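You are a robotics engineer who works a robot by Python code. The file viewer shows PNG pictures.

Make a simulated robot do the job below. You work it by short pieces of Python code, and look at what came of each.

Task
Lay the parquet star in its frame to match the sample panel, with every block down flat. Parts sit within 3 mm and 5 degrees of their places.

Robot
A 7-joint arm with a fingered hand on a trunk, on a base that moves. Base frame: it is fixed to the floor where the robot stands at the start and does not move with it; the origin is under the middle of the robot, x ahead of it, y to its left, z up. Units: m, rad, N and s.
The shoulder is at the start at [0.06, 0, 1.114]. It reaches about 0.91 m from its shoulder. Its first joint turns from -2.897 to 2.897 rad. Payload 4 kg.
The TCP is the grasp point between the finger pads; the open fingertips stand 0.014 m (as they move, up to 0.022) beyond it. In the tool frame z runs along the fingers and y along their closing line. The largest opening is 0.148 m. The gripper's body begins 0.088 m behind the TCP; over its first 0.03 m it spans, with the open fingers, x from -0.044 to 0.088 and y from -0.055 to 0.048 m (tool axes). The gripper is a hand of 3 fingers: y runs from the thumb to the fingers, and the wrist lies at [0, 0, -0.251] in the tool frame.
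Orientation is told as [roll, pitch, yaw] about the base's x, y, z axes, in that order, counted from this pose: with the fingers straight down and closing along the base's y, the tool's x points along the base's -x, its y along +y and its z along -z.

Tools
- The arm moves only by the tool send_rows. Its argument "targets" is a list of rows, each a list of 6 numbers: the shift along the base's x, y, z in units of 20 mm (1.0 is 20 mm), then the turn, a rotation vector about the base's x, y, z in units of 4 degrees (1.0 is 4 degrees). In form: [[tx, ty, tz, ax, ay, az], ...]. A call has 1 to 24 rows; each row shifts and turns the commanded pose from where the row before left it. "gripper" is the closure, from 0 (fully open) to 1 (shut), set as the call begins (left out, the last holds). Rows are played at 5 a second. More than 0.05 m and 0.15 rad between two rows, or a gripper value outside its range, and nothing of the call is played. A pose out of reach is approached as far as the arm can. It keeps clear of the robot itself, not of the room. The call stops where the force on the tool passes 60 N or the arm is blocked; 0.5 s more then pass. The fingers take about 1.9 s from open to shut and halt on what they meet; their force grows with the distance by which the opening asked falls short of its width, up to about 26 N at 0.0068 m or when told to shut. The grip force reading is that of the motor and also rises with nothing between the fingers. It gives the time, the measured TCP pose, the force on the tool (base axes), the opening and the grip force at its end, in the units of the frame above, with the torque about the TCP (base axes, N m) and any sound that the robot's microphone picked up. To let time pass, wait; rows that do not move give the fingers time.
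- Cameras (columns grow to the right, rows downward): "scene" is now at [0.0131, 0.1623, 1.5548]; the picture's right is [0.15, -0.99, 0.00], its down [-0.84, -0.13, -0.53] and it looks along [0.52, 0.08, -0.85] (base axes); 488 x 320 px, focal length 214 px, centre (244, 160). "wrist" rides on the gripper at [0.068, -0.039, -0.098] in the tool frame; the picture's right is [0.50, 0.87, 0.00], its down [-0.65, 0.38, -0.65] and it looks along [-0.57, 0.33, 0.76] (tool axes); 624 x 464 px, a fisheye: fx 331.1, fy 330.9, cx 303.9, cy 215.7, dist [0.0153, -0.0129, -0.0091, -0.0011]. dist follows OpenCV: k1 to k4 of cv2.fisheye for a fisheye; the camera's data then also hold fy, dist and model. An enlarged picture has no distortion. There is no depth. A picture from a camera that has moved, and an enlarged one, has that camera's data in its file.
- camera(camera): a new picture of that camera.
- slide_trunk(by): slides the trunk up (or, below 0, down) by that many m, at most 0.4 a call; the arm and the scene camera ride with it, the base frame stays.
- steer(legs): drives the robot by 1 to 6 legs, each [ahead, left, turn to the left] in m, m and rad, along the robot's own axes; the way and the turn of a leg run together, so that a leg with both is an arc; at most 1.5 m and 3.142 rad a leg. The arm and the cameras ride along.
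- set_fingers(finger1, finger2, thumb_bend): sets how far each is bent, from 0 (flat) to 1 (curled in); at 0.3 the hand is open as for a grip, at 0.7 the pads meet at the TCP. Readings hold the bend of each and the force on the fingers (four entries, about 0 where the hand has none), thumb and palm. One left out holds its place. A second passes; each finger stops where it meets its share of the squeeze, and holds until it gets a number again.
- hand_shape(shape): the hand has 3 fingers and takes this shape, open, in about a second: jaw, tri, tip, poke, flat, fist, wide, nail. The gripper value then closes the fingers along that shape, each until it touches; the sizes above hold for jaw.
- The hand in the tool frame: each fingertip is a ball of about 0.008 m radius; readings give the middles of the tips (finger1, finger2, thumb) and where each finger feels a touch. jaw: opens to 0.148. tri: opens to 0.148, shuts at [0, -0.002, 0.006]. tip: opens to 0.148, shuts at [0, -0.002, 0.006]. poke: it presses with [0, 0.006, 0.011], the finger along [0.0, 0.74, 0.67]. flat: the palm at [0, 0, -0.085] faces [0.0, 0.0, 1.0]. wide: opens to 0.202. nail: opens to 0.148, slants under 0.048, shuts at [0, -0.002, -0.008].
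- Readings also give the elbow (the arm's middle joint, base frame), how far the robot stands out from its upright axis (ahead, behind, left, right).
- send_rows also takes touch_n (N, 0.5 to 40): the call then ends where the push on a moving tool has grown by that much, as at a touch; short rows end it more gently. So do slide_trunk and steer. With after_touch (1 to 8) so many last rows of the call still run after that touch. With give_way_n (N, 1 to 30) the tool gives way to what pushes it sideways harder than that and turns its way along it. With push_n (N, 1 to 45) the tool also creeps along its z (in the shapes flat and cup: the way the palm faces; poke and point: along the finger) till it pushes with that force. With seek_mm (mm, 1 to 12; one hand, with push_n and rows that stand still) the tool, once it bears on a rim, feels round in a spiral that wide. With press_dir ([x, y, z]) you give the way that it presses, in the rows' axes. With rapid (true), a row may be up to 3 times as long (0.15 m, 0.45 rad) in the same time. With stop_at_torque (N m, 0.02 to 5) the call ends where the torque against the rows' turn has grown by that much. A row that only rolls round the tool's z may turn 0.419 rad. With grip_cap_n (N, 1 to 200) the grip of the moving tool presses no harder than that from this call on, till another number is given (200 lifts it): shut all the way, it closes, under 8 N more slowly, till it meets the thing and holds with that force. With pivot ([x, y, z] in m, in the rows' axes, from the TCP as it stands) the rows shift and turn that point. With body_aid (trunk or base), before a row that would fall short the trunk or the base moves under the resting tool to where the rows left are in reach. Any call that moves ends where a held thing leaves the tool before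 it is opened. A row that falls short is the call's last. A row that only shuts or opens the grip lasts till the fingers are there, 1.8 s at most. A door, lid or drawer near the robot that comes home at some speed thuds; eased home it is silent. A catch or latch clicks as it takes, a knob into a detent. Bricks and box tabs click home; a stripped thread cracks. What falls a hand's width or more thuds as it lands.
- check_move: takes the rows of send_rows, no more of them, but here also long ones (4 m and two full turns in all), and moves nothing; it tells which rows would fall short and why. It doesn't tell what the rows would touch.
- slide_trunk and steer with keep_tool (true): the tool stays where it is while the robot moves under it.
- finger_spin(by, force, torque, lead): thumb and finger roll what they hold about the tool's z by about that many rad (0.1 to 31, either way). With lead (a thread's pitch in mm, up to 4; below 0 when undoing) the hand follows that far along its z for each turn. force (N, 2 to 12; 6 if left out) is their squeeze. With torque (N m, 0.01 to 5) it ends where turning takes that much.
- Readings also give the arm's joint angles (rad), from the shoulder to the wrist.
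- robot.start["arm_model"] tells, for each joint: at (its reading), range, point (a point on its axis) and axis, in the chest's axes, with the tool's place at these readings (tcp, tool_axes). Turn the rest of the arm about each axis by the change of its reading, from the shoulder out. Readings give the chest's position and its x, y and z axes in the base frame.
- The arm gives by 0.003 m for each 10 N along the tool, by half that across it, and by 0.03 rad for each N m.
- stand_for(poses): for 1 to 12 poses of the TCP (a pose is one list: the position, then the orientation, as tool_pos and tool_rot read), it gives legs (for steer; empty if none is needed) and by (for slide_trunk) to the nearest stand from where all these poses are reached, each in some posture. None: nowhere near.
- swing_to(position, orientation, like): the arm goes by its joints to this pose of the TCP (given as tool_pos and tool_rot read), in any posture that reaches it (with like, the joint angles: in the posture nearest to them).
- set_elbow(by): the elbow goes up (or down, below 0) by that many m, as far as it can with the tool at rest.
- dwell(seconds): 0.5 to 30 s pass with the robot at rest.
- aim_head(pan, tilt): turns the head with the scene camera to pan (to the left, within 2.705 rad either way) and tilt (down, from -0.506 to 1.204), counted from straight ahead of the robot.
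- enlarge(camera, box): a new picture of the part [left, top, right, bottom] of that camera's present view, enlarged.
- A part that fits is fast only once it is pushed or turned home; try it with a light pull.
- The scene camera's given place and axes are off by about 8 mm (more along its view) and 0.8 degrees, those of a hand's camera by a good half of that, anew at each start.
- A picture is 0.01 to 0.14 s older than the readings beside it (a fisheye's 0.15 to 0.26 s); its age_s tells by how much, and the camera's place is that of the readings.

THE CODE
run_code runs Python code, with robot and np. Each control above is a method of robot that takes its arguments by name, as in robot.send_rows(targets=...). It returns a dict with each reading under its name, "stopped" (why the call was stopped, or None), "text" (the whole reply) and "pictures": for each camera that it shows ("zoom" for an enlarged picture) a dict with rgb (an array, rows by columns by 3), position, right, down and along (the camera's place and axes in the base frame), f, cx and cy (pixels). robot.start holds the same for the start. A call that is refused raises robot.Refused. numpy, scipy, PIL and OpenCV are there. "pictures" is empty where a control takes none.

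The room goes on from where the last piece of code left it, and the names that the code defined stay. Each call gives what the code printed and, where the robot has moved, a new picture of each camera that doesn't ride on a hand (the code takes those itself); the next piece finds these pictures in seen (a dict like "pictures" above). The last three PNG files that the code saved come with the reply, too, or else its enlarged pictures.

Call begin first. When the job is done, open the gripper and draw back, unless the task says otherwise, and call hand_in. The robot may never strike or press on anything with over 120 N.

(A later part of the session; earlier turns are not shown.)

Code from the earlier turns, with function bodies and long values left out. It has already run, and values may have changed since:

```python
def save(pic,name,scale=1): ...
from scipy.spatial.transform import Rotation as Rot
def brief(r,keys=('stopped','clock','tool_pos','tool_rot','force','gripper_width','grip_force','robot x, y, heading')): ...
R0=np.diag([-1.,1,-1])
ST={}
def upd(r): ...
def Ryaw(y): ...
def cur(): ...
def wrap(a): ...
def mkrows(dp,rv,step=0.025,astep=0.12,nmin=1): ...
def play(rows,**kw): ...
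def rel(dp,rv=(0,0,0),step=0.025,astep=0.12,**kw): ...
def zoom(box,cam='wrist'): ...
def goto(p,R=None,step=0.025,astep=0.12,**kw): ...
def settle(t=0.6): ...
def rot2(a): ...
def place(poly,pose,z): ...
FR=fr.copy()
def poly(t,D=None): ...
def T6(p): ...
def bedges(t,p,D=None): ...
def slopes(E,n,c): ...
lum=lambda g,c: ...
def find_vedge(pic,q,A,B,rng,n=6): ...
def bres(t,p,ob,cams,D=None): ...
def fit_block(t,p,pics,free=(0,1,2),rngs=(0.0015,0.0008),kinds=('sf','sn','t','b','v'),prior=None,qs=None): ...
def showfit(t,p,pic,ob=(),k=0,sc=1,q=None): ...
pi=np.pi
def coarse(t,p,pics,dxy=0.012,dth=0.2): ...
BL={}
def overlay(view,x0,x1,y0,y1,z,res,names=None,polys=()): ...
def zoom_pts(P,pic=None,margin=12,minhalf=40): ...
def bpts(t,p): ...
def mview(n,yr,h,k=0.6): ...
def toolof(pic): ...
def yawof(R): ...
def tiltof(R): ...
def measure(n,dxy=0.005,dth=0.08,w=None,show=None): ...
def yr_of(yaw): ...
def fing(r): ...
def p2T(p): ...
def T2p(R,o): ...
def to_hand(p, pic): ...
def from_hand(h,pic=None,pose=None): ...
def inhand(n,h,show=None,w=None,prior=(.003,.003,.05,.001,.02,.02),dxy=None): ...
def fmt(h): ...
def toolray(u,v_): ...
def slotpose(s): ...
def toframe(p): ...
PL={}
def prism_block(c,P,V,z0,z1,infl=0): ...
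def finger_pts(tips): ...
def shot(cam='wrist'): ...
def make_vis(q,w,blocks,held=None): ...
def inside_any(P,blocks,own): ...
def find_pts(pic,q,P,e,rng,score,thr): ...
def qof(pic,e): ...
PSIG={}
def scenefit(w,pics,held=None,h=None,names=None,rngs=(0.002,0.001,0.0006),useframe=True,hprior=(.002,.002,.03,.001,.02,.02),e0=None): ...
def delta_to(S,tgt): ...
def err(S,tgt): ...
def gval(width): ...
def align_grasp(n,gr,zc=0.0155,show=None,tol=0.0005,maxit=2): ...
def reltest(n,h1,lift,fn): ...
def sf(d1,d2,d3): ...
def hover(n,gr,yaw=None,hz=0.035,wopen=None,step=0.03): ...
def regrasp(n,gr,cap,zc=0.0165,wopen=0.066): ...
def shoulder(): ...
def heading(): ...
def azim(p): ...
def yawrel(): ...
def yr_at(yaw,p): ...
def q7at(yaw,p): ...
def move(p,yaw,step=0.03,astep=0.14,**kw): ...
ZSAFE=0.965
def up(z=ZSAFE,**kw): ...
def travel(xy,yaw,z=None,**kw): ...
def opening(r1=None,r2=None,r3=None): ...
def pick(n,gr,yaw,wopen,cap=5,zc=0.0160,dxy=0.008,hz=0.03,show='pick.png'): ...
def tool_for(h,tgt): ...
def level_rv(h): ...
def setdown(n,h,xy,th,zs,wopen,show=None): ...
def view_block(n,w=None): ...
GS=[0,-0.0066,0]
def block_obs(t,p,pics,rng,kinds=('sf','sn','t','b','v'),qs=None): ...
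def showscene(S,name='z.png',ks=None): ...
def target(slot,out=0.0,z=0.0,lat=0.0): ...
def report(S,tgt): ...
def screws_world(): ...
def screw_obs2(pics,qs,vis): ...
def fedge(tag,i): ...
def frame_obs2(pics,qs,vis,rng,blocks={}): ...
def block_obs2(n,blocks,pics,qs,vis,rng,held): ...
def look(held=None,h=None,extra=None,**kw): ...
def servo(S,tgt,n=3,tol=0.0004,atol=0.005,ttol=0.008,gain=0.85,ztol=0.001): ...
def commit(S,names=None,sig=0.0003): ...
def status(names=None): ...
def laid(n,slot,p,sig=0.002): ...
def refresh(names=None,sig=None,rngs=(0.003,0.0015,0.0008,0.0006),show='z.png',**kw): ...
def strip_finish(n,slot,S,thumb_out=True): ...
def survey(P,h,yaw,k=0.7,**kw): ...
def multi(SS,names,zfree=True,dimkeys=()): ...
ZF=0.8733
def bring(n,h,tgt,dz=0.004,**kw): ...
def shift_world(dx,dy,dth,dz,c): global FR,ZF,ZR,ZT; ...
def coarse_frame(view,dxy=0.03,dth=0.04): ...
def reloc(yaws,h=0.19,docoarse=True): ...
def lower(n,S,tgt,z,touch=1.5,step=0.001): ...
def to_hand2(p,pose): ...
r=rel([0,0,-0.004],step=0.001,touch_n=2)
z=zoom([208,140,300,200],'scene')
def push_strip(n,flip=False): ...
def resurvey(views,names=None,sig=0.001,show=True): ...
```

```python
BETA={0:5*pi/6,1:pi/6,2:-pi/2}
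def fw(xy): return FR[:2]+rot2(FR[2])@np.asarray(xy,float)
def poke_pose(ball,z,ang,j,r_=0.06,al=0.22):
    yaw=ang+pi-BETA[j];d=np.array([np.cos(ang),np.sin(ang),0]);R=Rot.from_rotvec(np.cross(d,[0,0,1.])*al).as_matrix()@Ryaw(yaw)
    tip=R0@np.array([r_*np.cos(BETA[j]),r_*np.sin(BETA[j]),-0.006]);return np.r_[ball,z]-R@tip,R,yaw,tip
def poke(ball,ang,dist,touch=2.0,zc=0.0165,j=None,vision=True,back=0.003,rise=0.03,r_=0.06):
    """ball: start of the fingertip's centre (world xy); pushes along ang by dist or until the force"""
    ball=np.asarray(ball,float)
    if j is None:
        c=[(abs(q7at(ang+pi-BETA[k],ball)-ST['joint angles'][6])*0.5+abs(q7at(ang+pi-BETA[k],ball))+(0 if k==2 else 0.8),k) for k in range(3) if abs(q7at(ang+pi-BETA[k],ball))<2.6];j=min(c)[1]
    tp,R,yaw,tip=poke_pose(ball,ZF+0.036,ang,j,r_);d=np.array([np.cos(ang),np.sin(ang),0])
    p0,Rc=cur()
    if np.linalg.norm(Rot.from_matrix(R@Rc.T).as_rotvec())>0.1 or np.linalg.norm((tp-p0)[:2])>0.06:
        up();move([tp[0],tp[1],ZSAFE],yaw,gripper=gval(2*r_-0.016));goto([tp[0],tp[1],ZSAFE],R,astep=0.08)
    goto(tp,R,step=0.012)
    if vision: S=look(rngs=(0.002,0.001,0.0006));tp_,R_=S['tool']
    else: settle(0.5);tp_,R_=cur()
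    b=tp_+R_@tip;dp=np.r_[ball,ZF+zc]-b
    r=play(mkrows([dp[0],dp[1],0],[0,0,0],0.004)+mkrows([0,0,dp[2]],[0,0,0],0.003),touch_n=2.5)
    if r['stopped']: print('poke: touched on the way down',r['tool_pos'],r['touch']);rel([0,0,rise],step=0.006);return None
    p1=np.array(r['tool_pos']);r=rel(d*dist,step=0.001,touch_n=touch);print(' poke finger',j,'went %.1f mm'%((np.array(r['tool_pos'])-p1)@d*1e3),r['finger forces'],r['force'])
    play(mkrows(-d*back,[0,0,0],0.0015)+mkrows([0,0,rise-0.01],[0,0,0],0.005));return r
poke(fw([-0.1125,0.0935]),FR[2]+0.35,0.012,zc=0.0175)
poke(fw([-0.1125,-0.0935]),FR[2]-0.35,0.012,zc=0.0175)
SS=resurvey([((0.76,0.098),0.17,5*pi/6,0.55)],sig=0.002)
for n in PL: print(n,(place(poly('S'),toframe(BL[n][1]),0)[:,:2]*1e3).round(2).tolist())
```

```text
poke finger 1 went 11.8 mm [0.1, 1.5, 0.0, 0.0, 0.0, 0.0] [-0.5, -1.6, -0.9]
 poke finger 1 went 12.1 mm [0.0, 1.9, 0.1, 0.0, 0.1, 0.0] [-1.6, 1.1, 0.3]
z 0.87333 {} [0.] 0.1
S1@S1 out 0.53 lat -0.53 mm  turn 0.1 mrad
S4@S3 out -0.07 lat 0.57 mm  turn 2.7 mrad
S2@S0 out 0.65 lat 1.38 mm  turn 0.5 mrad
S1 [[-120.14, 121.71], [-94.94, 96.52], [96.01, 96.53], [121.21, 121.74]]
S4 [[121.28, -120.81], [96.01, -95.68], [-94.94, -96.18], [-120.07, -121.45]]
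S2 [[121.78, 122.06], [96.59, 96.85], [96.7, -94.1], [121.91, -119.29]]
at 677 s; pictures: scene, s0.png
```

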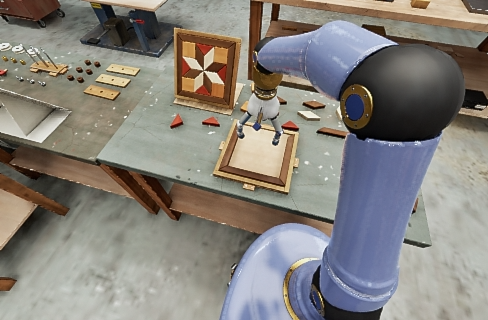

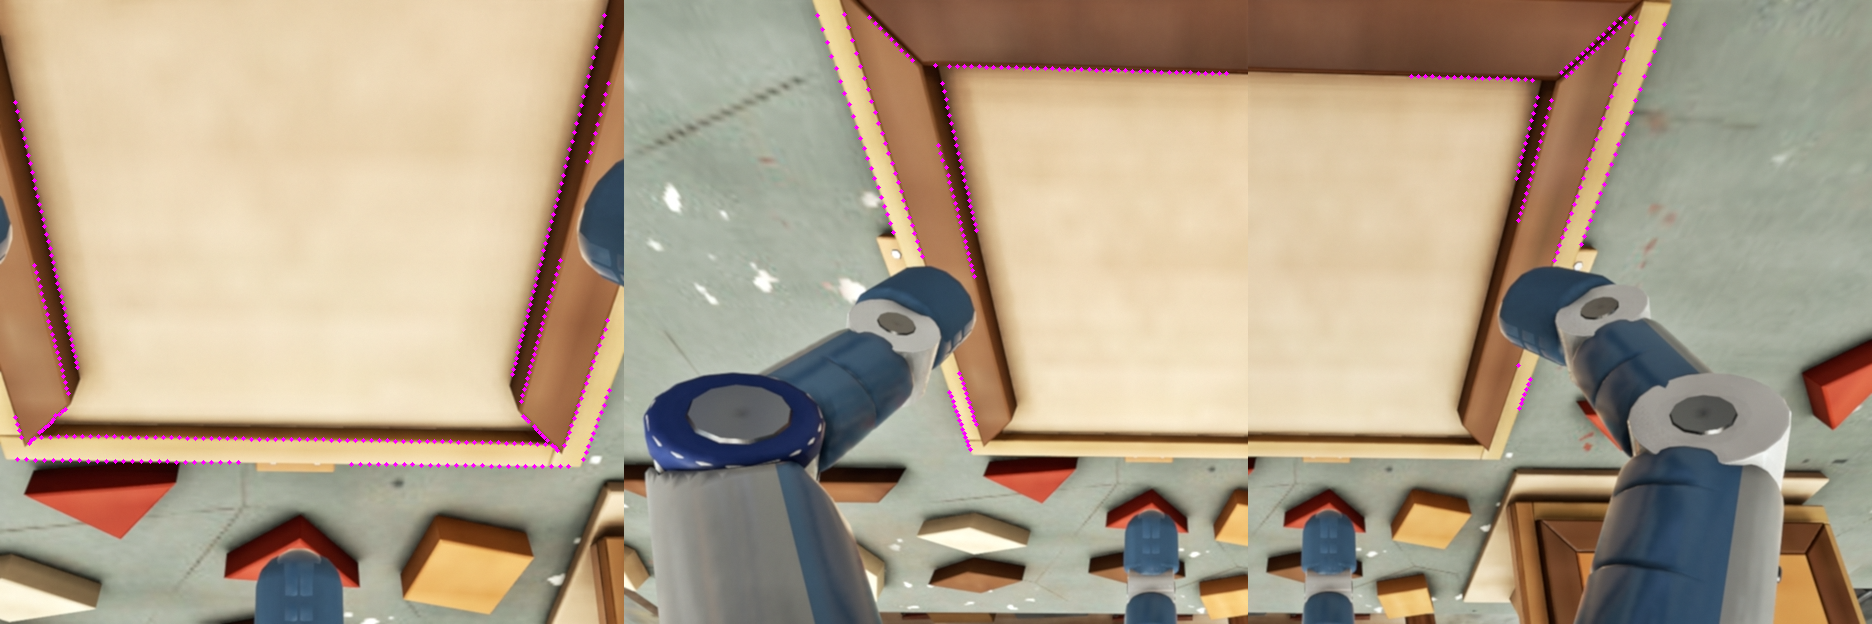

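```python
BL['S2'][1][:3]=target('S0',0.0005,0,0.0008)[:3]
h=pick('S3',GS,BL['S3'][1][2],0.060,cap=7,zc=0.0160,dxy=0.006)
tgt=target('S2',0.0003,0.024);S=bring('S3',h,tgt);S=servo(S,tgt,atol=0.004);showscene(S,ks=(0,1,2,3));print(ST['joint angles'])
```

```text
S3 seen [0.6256 0.4303 1.5509 0.8612] (145, 0.1, 0.99)
 pre [x 0.15 y -7.87 z -21.93 mm | th -0.0 rx -4.8 ry -3.4 mrad] (211, 0.1, 0.97)
 pre [x 0.12 y -7.06 z -21.87 mm | th -0.1 rx -5.1 ry -3.6 mrad] (215, 0.17, 0.98)
 held [x 2.56 y -8.98 z -21.16 mm | th -7.0 rx 14.4 ry 5.6 mrad] (183, 0.17, 0.95) [5.2, 4.2, 0.0, 0.0, 9.4, 0.1] 0.0309
dx -1.16 dy 0.27 dz 5.39 | th -4.9 rx -0.1 ry -39.3 [x 2.19 y -8.57 z -21.63 mm | th -10.6 rx 36.4 ry 0.5 mrad] (253, 0.23) (144, 0.23) sd [0.2  0.19 0.22]
dx -1.89 dy 0.68 dz 2.10 | th 2.2 rx 20.5 ry 49.6 [x 2.69 y -9.82 z -20.22 mm | th -3.1 rx -9.7 ry 19.8 mrad] (220, 0.26) (143, 0.66) sd [0.17 0.2  0.22]
dx 0.42 dy -0.02 dz -1.08 | th -0.8 rx -15.5 ry -35.4 [x 2.22 y -8.61 z -21.62 mm | th -10.6 rx 34.6 ry 1.2 mrad] (216, 0.24) (142, 0.2) sd [0.2  0.2  0.23]
dx 0.74 dy 0.90 dz 0.43 | th -0.5 rx -2.3 ry -10.3 [x 2.23 y -8.58 z -21.65 mm | th -10.8 rx 35.9 ry 0.8 mrad] (223, 0.31) (146, 0.18) sd [0.18 0.21 0.23]
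[-0.14, 0.855, 0.449, 1.36, -0.412, 0.99, -2.464]
at 703 s; pictures: scene, pick.png, z.png
```

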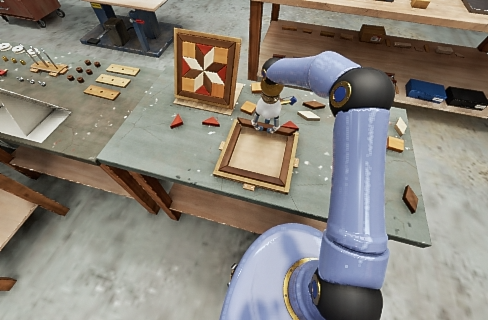

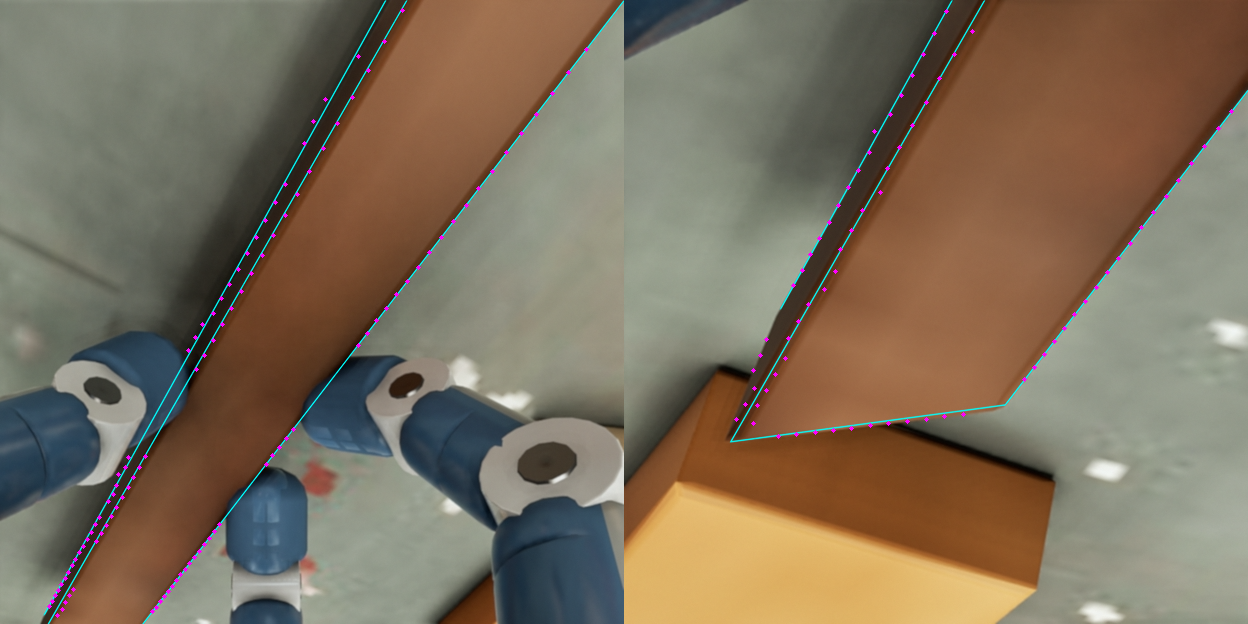

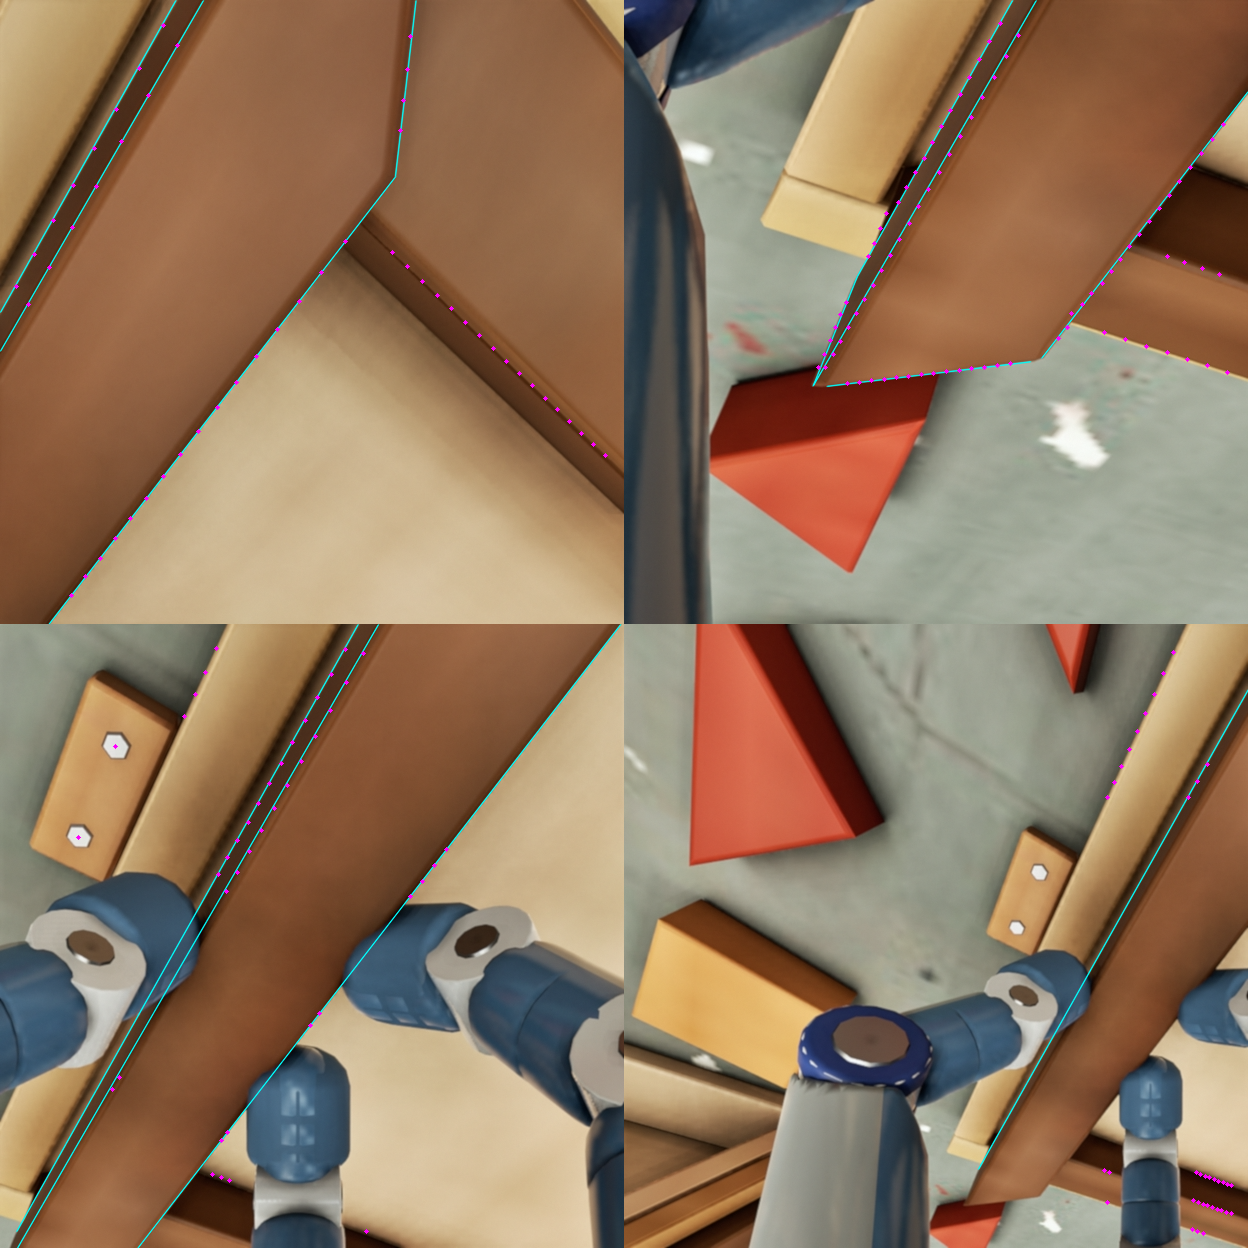

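```python
TIGHT=dict(hprior=(.0001,.0001,.002,.00007,.0015,.001))
def servo(S,tgt,n=3,tol=0.0004,atol=0.005,ttol=0.010,gain=0.8,ztol=0.0012):
    for i in range(n):
        p=S['p'];e=p-tgt;e[2]=wrap(e[2])
        if np.hypot(e[0],e[1])<tol and abs(e[2])<atol and np.abs(e[4:]).max()<ttol and abs(e[3])<ztol: break
        t2=tgt.copy()
        if np.abs(e[4:]).max()<ttol: t2[4:]=p[4:]
        if abs(e[2])<atol*0.7: t2[2]=p[2]
        if abs(e[3])<ztol: t2[3]=p[3]
        dp,rv=delta_to(S,t2);g=gain if np.linalg.norm(dp)<0.003 else 1
        rel(dp*g,rv*g,step=0.004);S=look(S['held'],S['h'],**TIGHT);report(S,tgt)
    return S
S=servo(S,tgt,n=2,ttol=0.012)
def lower(n,S,tgt,z,touch=1.5,step=0.001,**kw):
    dz=ZF+z-S['p'][3];r=rel([0,0,dz],step=step,touch_n=touch);S=look(n,S['h'],**kw);t=tgt.copy();t[3]=ZF;print(' stop' if r['stopped'] else ' free',r['finger forces'],r['force']);report(S,t);return S,r
S,r=lower('S3',S,tgt,0.0125,**TIGHT);showscene(S,ks=(0,1,2,3))
```

```text
dx -0.78 dy -0.37 dz -0.76 | th -0.2 rx -1.8 ry -7.7 [x 2.22 y -8.62 z -21.62 mm | th -10.5 rx 35.1 ry 1.1 mrad] (229, 0.25) (146, 0.25) sd [0.17 0.19 0.22]
dx -0.18 dy -0.17 dz -0.29 | th 0.5 rx -2.4 ry -5.6 [x 2.22 y -8.66 z -21.58 mm | th -10.3 rx 34.3 ry 1.5 mrad] (222, 0.24) (145, 0.31) sd [0.17 0.21 0.22]
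 free [5.2, 4.3, 0.0, 0.0, 9.5, 0.1] [-0.4, -0.1, 0.4]
dx 1.02 dy -0.84 dz 12.93 | th -2.4 rx -1.6 ry -6.2 [x 2.21 y -8.69 z -21.60 mm | th -13.4 rx 33.9 ry 2.3 mrad] (191, 0.2) (144, 0.28) sd [0.17 0.2  0.22]
at 708 s; pictures: scene, z.png
```

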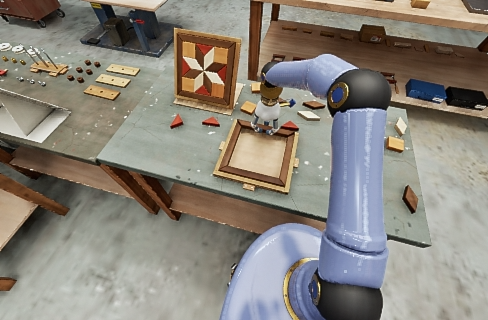

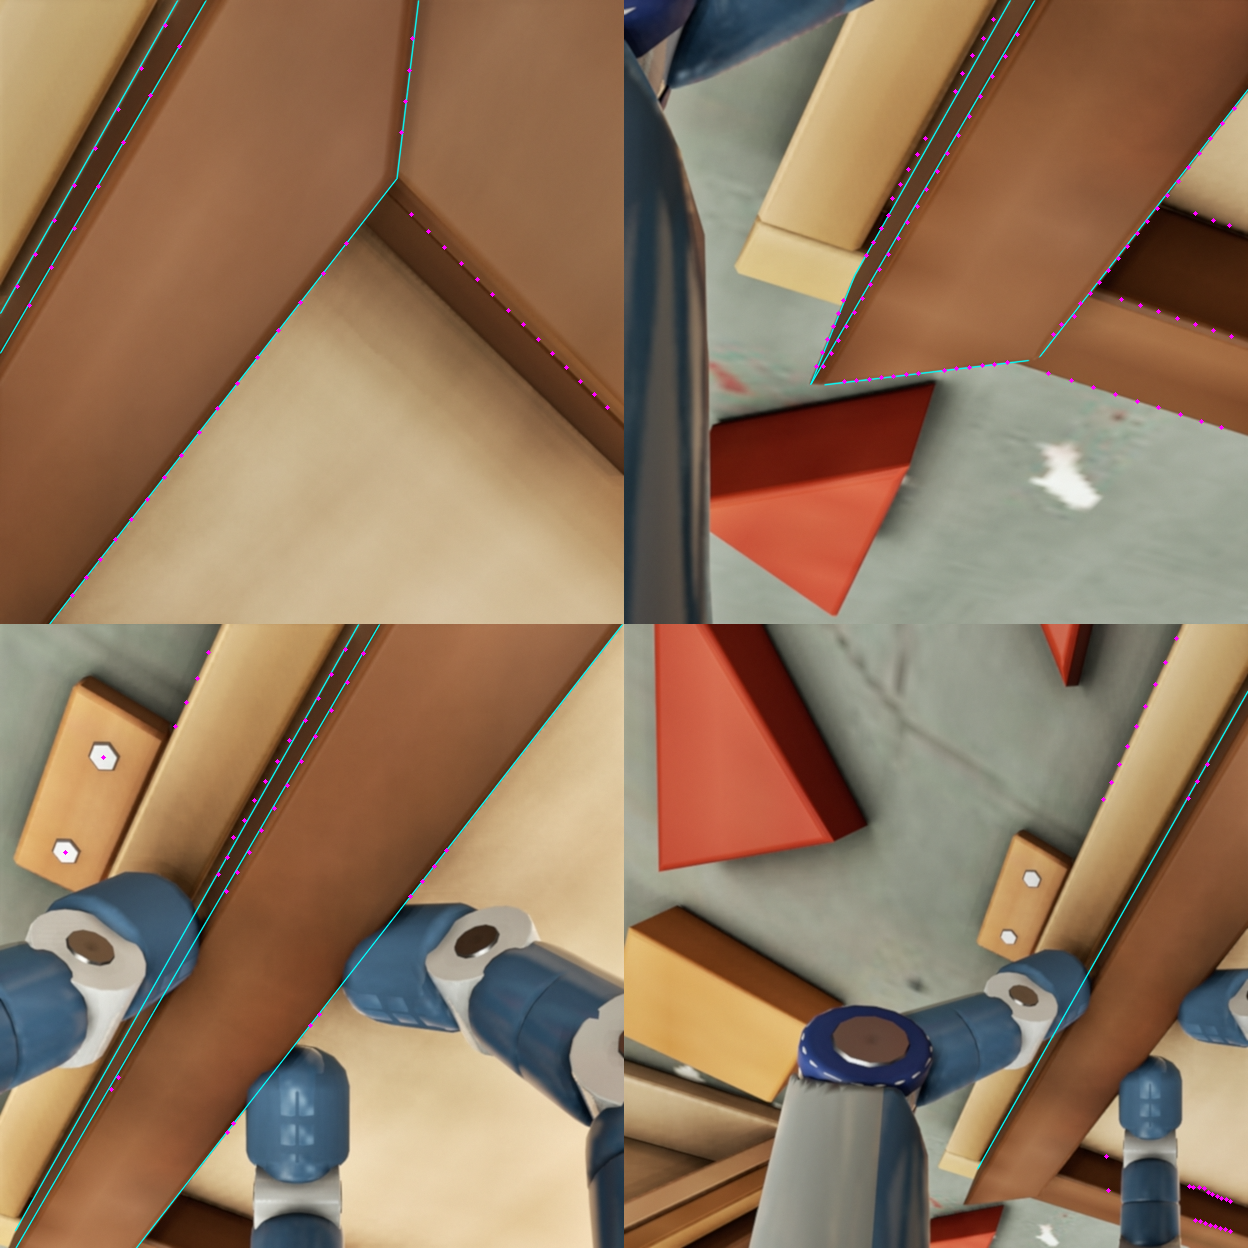

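```python
rel([-0.0002,0.0008,0.0012]);S,r=lower('S3',dict(S,p=S['p']+[0,0,0,0.0012,0,0]),tgt,0.0108,**TIGHT)
```

```text
free [5.1, 4.4, 0.0, 0.0, 9.4, 0.0] [-0.3, 0.8, -1.5]
dx 0.03 dy 0.11 dz 10.94 | th -0.9 rx -2.0 ry -4.6 [x 2.21 y -8.77 z -21.53 mm | th -12.1 rx 32.1 ry 2.8 mrad] (193, 0.19) (144, 0.51) sd [0.16 0.2  0.22]
at 710 s; pictures: scene, 1243_zoom.png, 1244_zoom.png, 1245_zoom.png
```

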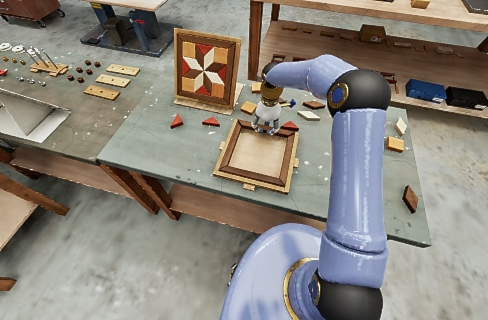

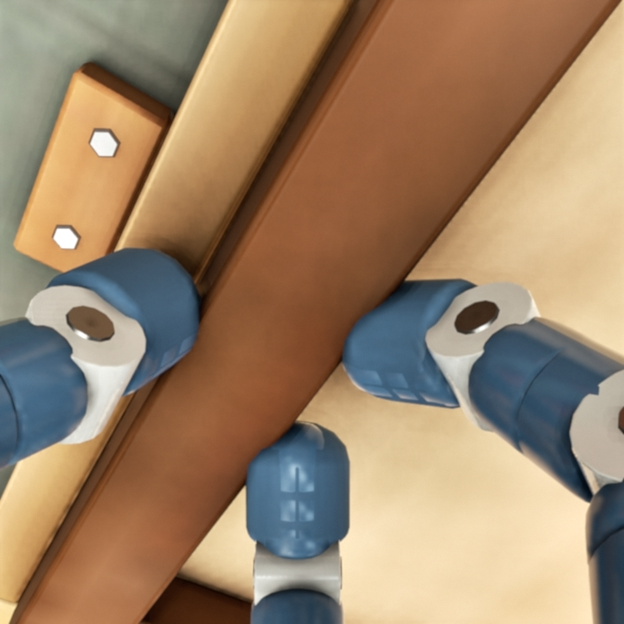

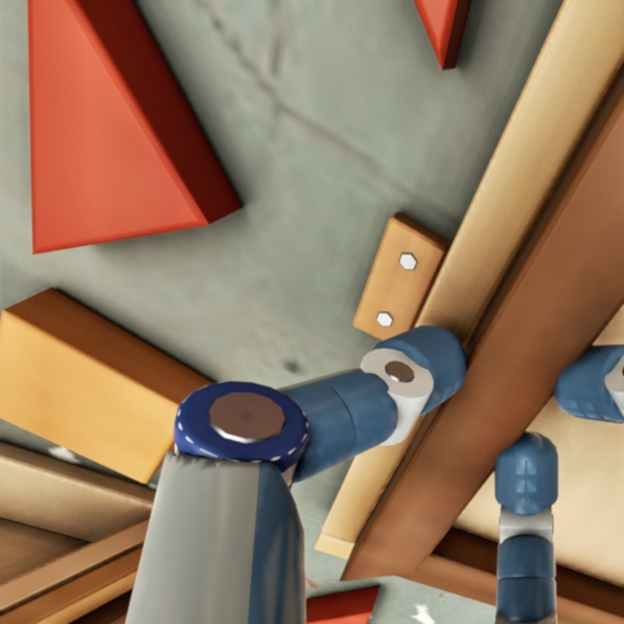

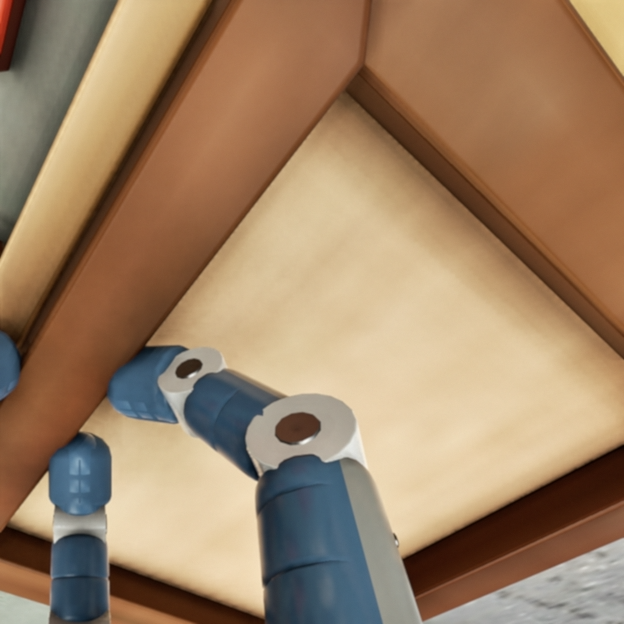

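```python
r=play(mkrows([0.0007,0,0],[0,0,0])+mkrows([0,0,-0.012],[0,0,0],0.001),touch_n=1.5);print(r['finger forces'],r['force'])
S=look('S3',S['h']);report(S,target('S2'));showscene(S,'z2.png',ks=(0,1,2,3))
sc=shot('scene');z=zoom([222,100,310,158],'scene');save(z,'z.png',2)
```

```text
STOP stopped in row 12: the force on the tool changed by as much as was asked; the commanded pose now lies on the row's line, as far along as the tool got
[5.1, 4.5, 0.0, 0.1, 9.7, 0.0] [-0.2, 0.4, -1.3]
dx 0.87 dy 2.41 dz 3.04 | th 3.9 rx -4.3 ry 0.9 [x 0.59 y -8.87 z -21.19 mm | th -8.8 rx 27.6 ry -0.2 mrad] (170, 0.17) (108, 0.21) sd [0.16 0.2  0.22]
at 714 s; pictures: scene, z2.png, z.png
```

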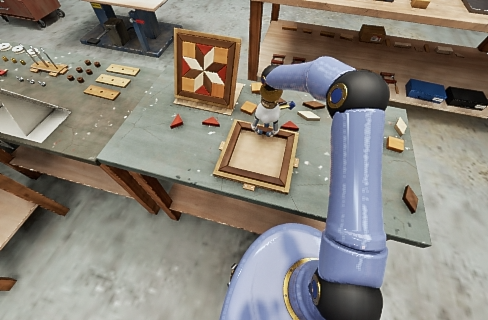

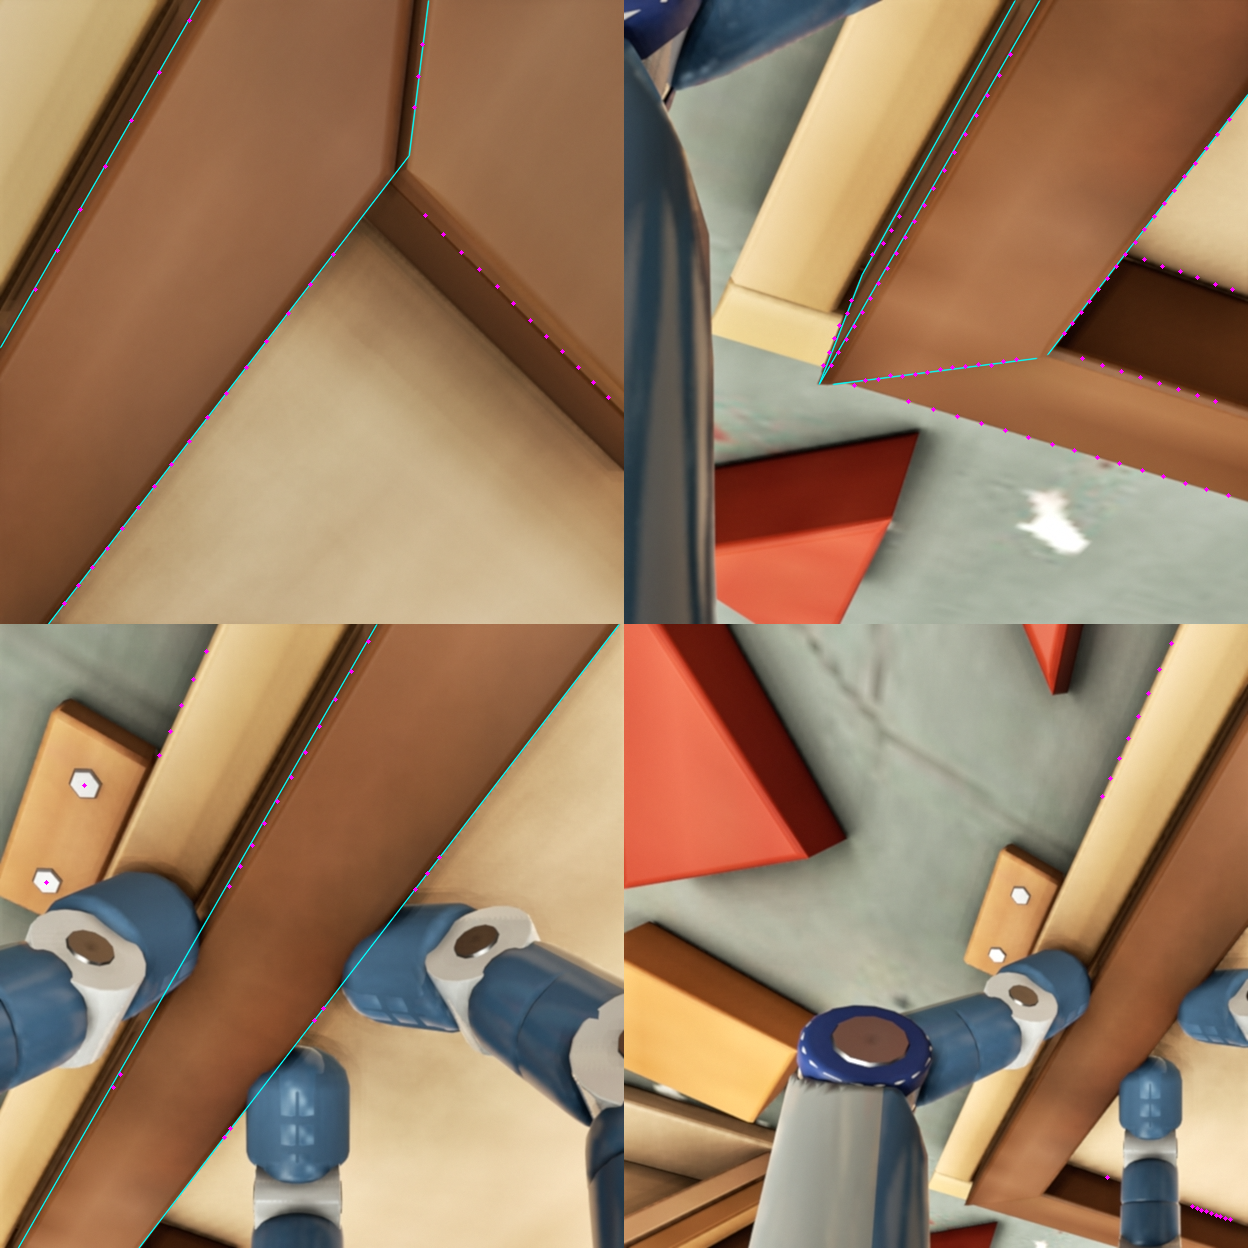

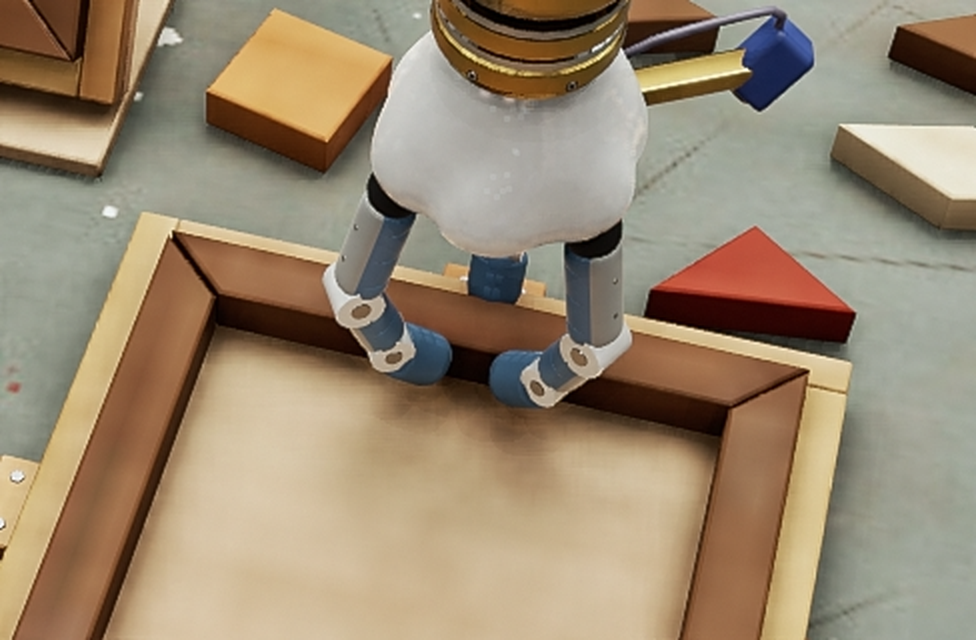

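```python
S['p']=target('S2',-0.0008);S=strip_finish('S3','S2',S)
SS=resurvey([((0.80,0.098),0.20,4*pi/3-0.2,0.55),((0.78,0.098),0.19,5*pi/6,0.55)])
```

```text
STOP stopped in row 14: the force on the tool changed by as much as was asked; the commanded pose now lies on the row's line, as far along as the tool got
 push [0.9, 1.0, 0.0, 0.1, 0.0, 0.1] [2.0, -0.3, 0.1]
S1@S1 out 0.39 lat -0.46 mm  turn 2.3 mrad
S4@S3 out -0.40 lat 0.57 mm  turn -0.8 mrad
S2@S0 out 0.42 lat 0.80 mm  turn 0.1 mrad
S3@S2 out 0.22 lat -0.50 mm  turn -0.3 mrad
z 0.87333 {} [0.] 0.2
S1@S1 out 0.52 lat -0.57 mm  turn 0.5 mrad
S4@S3 out -0.03 lat 0.18 mm  turn 3.0 mrad
S2@S0 out 0.48 lat -0.63 mm  turn 0.3 mrad
S3@S2 out 0.44 lat -0.42 mm  turn -0.2 mrad
at 730 s; pictures: scene, z.png, s0.png, s1.png
```

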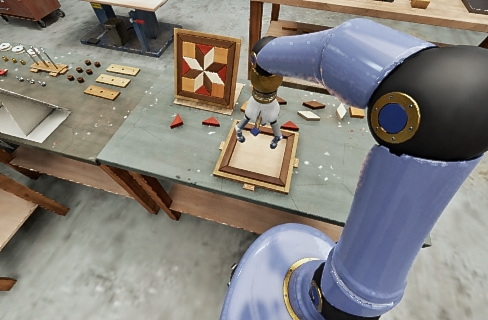

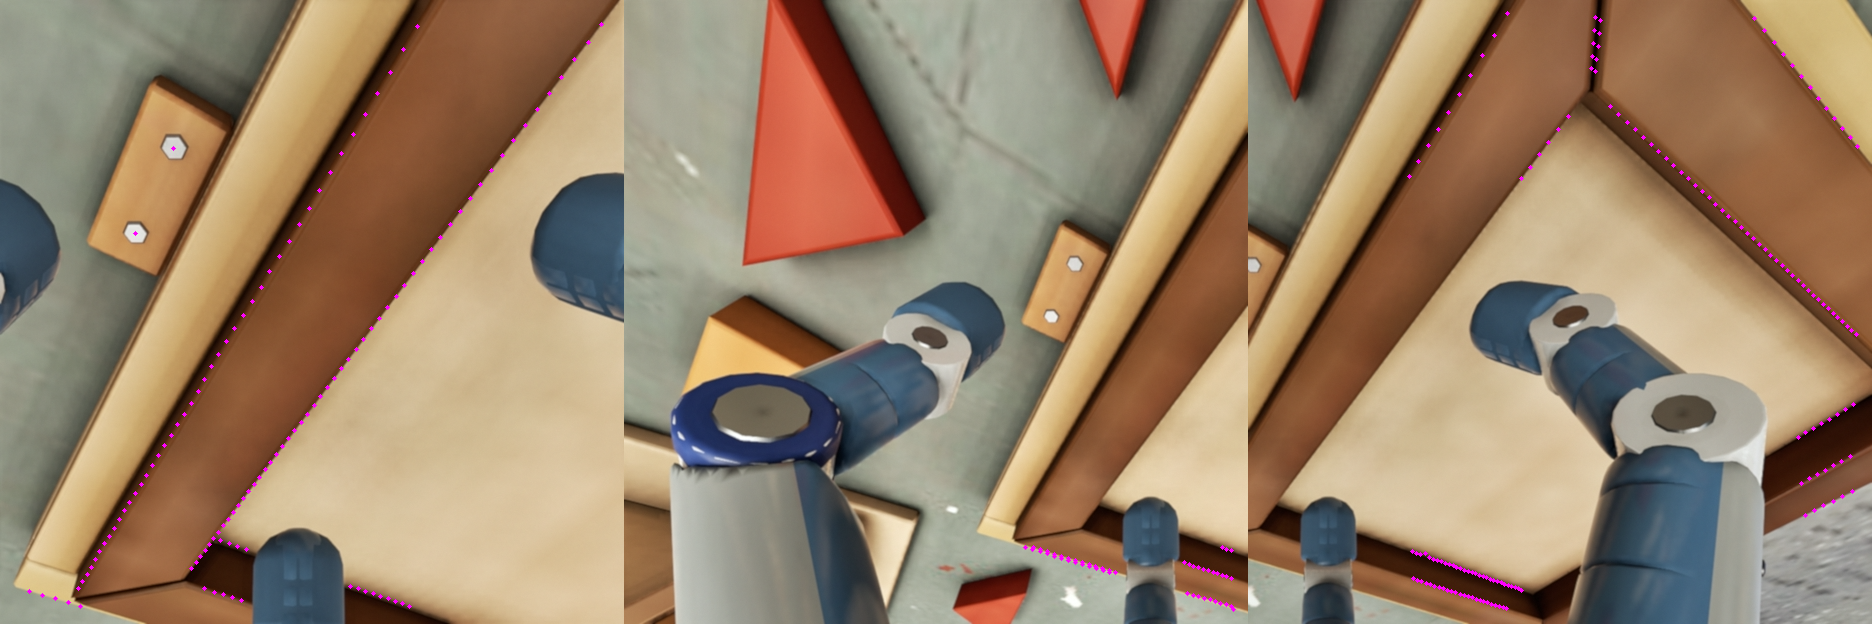

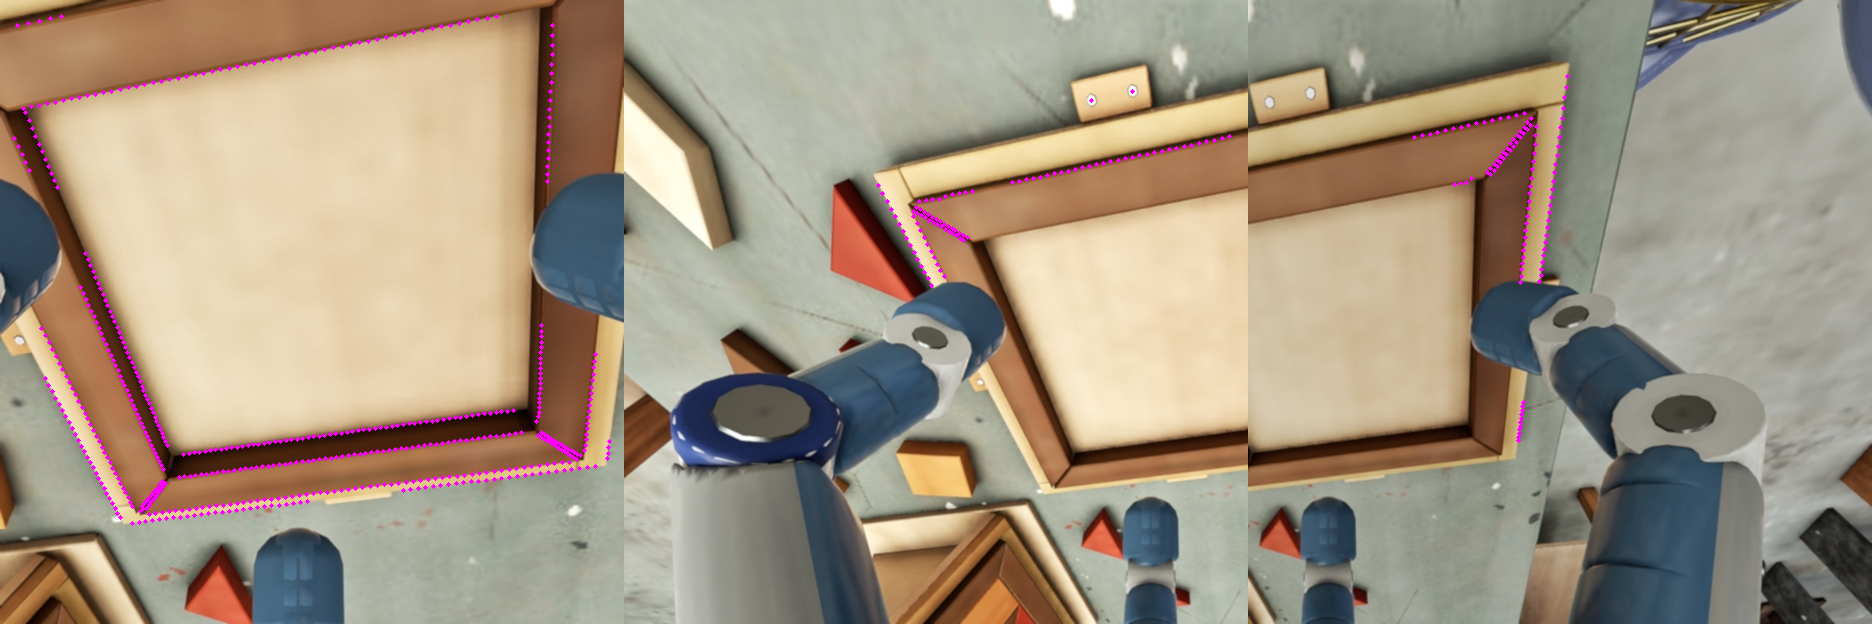

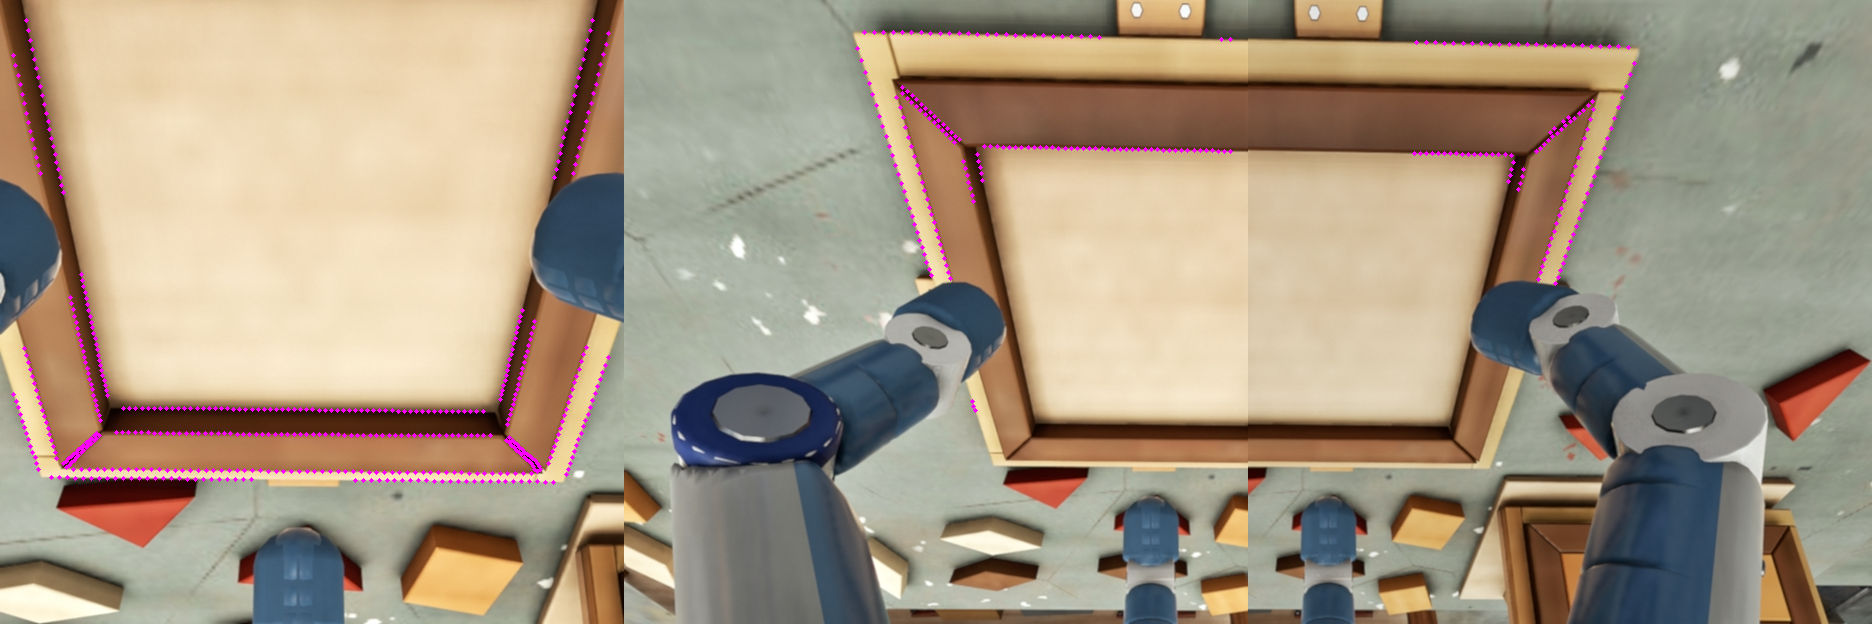

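```python
up(1.0);move([0.85,0.35,1.0],pi/2+0.3)
r=upd(robot.steer(legs=[[0.0,-0.14,0]]));brief(r)
GQ=[0,0.002,0]
p=BL['Q1'][1];yaw=p[2]+pi/2
print(np.linalg.norm(p[:2]-shoulder()[:2]),q7at(yaw,p))
h=pick('Q1',GQ,yaw,0.082,cap=6,zc=0.0145);fing(ST)
```

```text
{'stopped': None, 'clock': 733.9, 'tool_pos': [0.8499, 0.4878, 0.9984], 'tool_rot': [0.004, 0.0, 1.869], 'force': [0.0, 0.6, 0.4], 'gripper_width': 0.0883, 'grip_force': 0.0, 'robot x, y, heading': [1.2835, 0.464, 3.139]}
0.6255988319228766 -0.1039998695892197
Q1 seen [ 0.6221  0.6225 -0.1319  0.8619] (78, 0.5, 1.0)
 pre [x -0.61 y 1.92 z -21.18 mm | th 2.2 rx 1.0 ry 0.3 mrad] (102, 0.54, 0.99)
 held [x 0.03 y 1.70 z -21.04 mm | th 1.9 rx -9.1 ry -16.0 mrad] (74, 0.41, 0.99) [5.3, 5.3, 0.0, 0.1, 3.7, 0.1] 0.055
{'tool_pos': [0.6243, 0.6222, 0.8948], 'tool_rot': [0.0, -0.001, 1.435], 'force': [-0.5, -1.1, -0.8], 'gripper_width': 0.055, 'grip_force': 5.9, 'bend': [0.53, 0.54, 0.56], 'finger forces': [5.3, 5.3, 0.0, 0.1, 3.7, 0.1], 'fingertips': [[0.0335, 0.0186, 0.0064], [-0.0328, 0.0196, 0.0063], [0.0003, -0.0322, 0.0057]], 'touch': [[0.0284, 0.0191, 0.0058], [-0.0277, 0.0188, 0.0062], [0.0005, -0.0258, 0.0061]]}
at 746 s; pictures: scene, pick.png
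```

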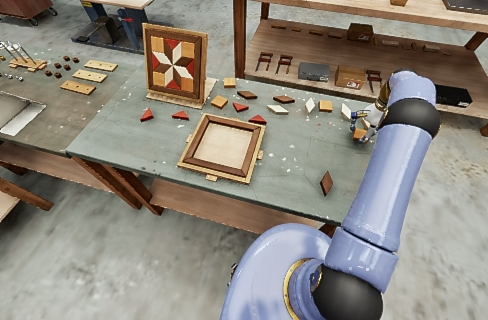

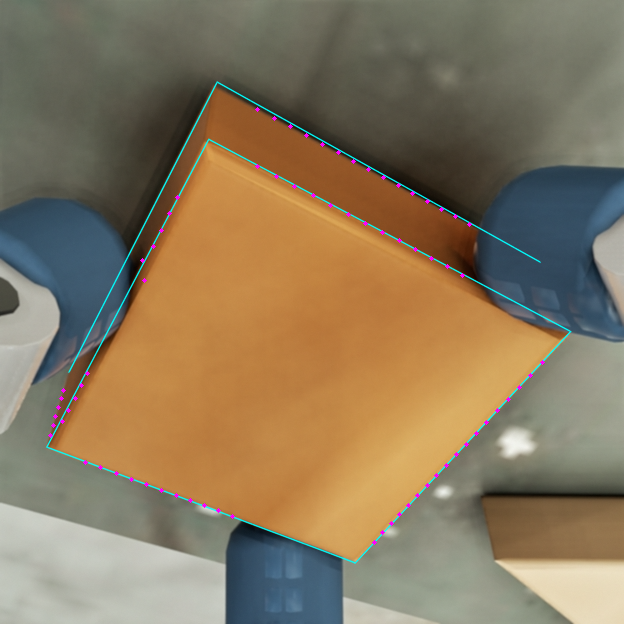

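```python
def choose_j(ang,xy,pref=(0.5,0.8,0)):
    c=[(abs(q7at(ang+pi-BETA[k],xy)-ST['joint angles'][6])*0.5+abs(q7at(ang+pi-BETA[k],xy))*0.7+pref[k],k) for k in range(3) if abs(q7at(ang+pi-BETA[k],xy))<2.6];return min(c)[1]
def vpush(n,ang,vert,r_,dist,half=pi/4,touch=2.0,zc=0.013,j=None,lat=0.0):
    """two fingertips straddle the block's vertex (distance vert behind its origin) and push along ang"""
    d=np.array([np.cos(ang),np.sin(ang)]);off=r_/2-(0.866*r_-0.0075/np.cos(half))/np.tan(half)
    start=lambda:BL[n][1][:2]-d*(vert+off+0.005)+np.array([-d[1],d[0]])*lat
    xy=start();j=choose_j(ang,xy) if j is None else j;yaw=ang+pi-BETA[j]
    travel(xy,yaw,ZF+0.050,gripper=gval(2*r_-0.016));S=look(rngs=(0.002,0.001,0.0006));commit(S,[n]);tp,tR=S['tool'];xy=start()
    dp=np.r_[xy,ZF+zc+0.006]-tp
    r=play(mkrows([dp[0],dp[1],0],[0,0,wrap(yaw-yawof(tR))],0.004)+mkrows([0,0,dp[2]],[0,0,0],0.003),touch_n=2.5)
    if r['stopped']: print('vpush: touched on the way down',r['tool_pos'],r.get('touch'));rel([0,0,0.03],step=0.006);return None
    p1=np.array(r['tool_pos']);r=rel(np.r_[d*(dist+0.005+0.006),0],step=0.0018,touch_n=touch);went=(np.array(r['tool_pos'])-p1)[:2]@d
    print(' vpush',j,'went %.1f of %.1f'%(went*1e3,dist*1e3+5),r['finger forces'],r['force'])
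    play(mkrows(np.r_[-d*0.005,0],[0,0,0],0.0025)+mkrows([0,0,0.035],[0,0,0],0.007));return went
def put_in(n,h,slot,inward,yawadd,wopen):
    tgt=target(slot,-inward,0.024);tgt[2]+=yawadd
    S=bring(n,h,tgt,dz=0.002);S=servo(S,tgt,n=2,tol=0.0008,atol=0.012,ttol=0.02,ztol=0.003);return S,tgt
def floor_release(n,S,slot,wopen):
    r=play(mkrows([0,0,ZF+0.004-S['p'][3]],[0,0,0],0.003)+mkrows([0,0,-0.007],[0,0,0],0.001),touch_n=1.5);print(' down',r['tool_pos'],round(r['tool_pos'][2]+S['h'][3]-ZF,4),r['finger forces'])
    assert r['tool_pos'][2]+S['h'][3]-ZF<0.0025,'stopped high'
    play([[0]*6]*3,gripper=gval(wopen));laid(n,slot,S['p'],0.0015);rel([0,0,0.03],step=0.006)
def lay_square(n,h,slot,yawadd):
    S,tgt=put_in(n,h,slot,0.037,yawadd,0.076);floor_release(n,S,slot,0.076)
    s=slotpose(slot);u=s[:2]-FR[:2];ang=np.arctan2(u[1],u[0])
    went=vpush(n,ang,0.0391,0.028,0.0387)
    if went is None: return
    BL[n][1][:2]=target(slot,0.0016)[:2];BL[n][1][2]=tgt[2];S=refresh([n],0.0015);status([n]);return S
S=lay_square('Q1',h,'Q0',0)
```

```text
dx -2.20 dy 0.08 dz 4.15 | th -11.6 rx 13.5 ry -7.6 [x -0.25 y 1.75 z -20.38 mm | th -5.1 rx 7.5 ry -13.2 mrad] (315, 0.14) (62, 0.38) sd [0.25 0.26 0.17]
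dx 0.94 dy 0.71 dz 0.72 | th -3.9 rx 12.2 ry -7.8 [x -0.26 y 1.75 z -20.37 mm | th -4.9 rx 7.6 ry -13.2 mrad] (293, 0.15) (63, 0.39) sd [0.26 0.26 0.18]
dx -0.55 dy 1.08 dz 0.90 | th -3.7 rx 12.1 ry -7.8 [x -0.27 y 1.75 z -20.37 mm | th -4.8 rx 7.6 ry -13.3 mrad] (298, 0.15) (63, 0.36) sd [0.26 0.26 0.18]
STOP stopped in row 13: the force on the tool changed by as much as was asked; the commanded pose now lies on the row's line, as far along as the tool got
 down [0.8499, 0.1378, 0.8939] 0.0002 [5.8, 5.7, 0.0, 0.0, 3.5, 0.0]
STOP stopped in row 3: the force on the tool changed by as much as was asked; the commanded pose now lies on the row's line, as far along as the tool got
 vpush 0 went 44.4 of 43.7 [0.0, 0.2, 0.0, 0.0, 1.8, 0.0] [-0.7, -2.4, -0.3]
Q1@Q0 out -0.79 lat 1.46 mm  turn 1.7 mrad
at 780 s; pictures: scene, z.png
```

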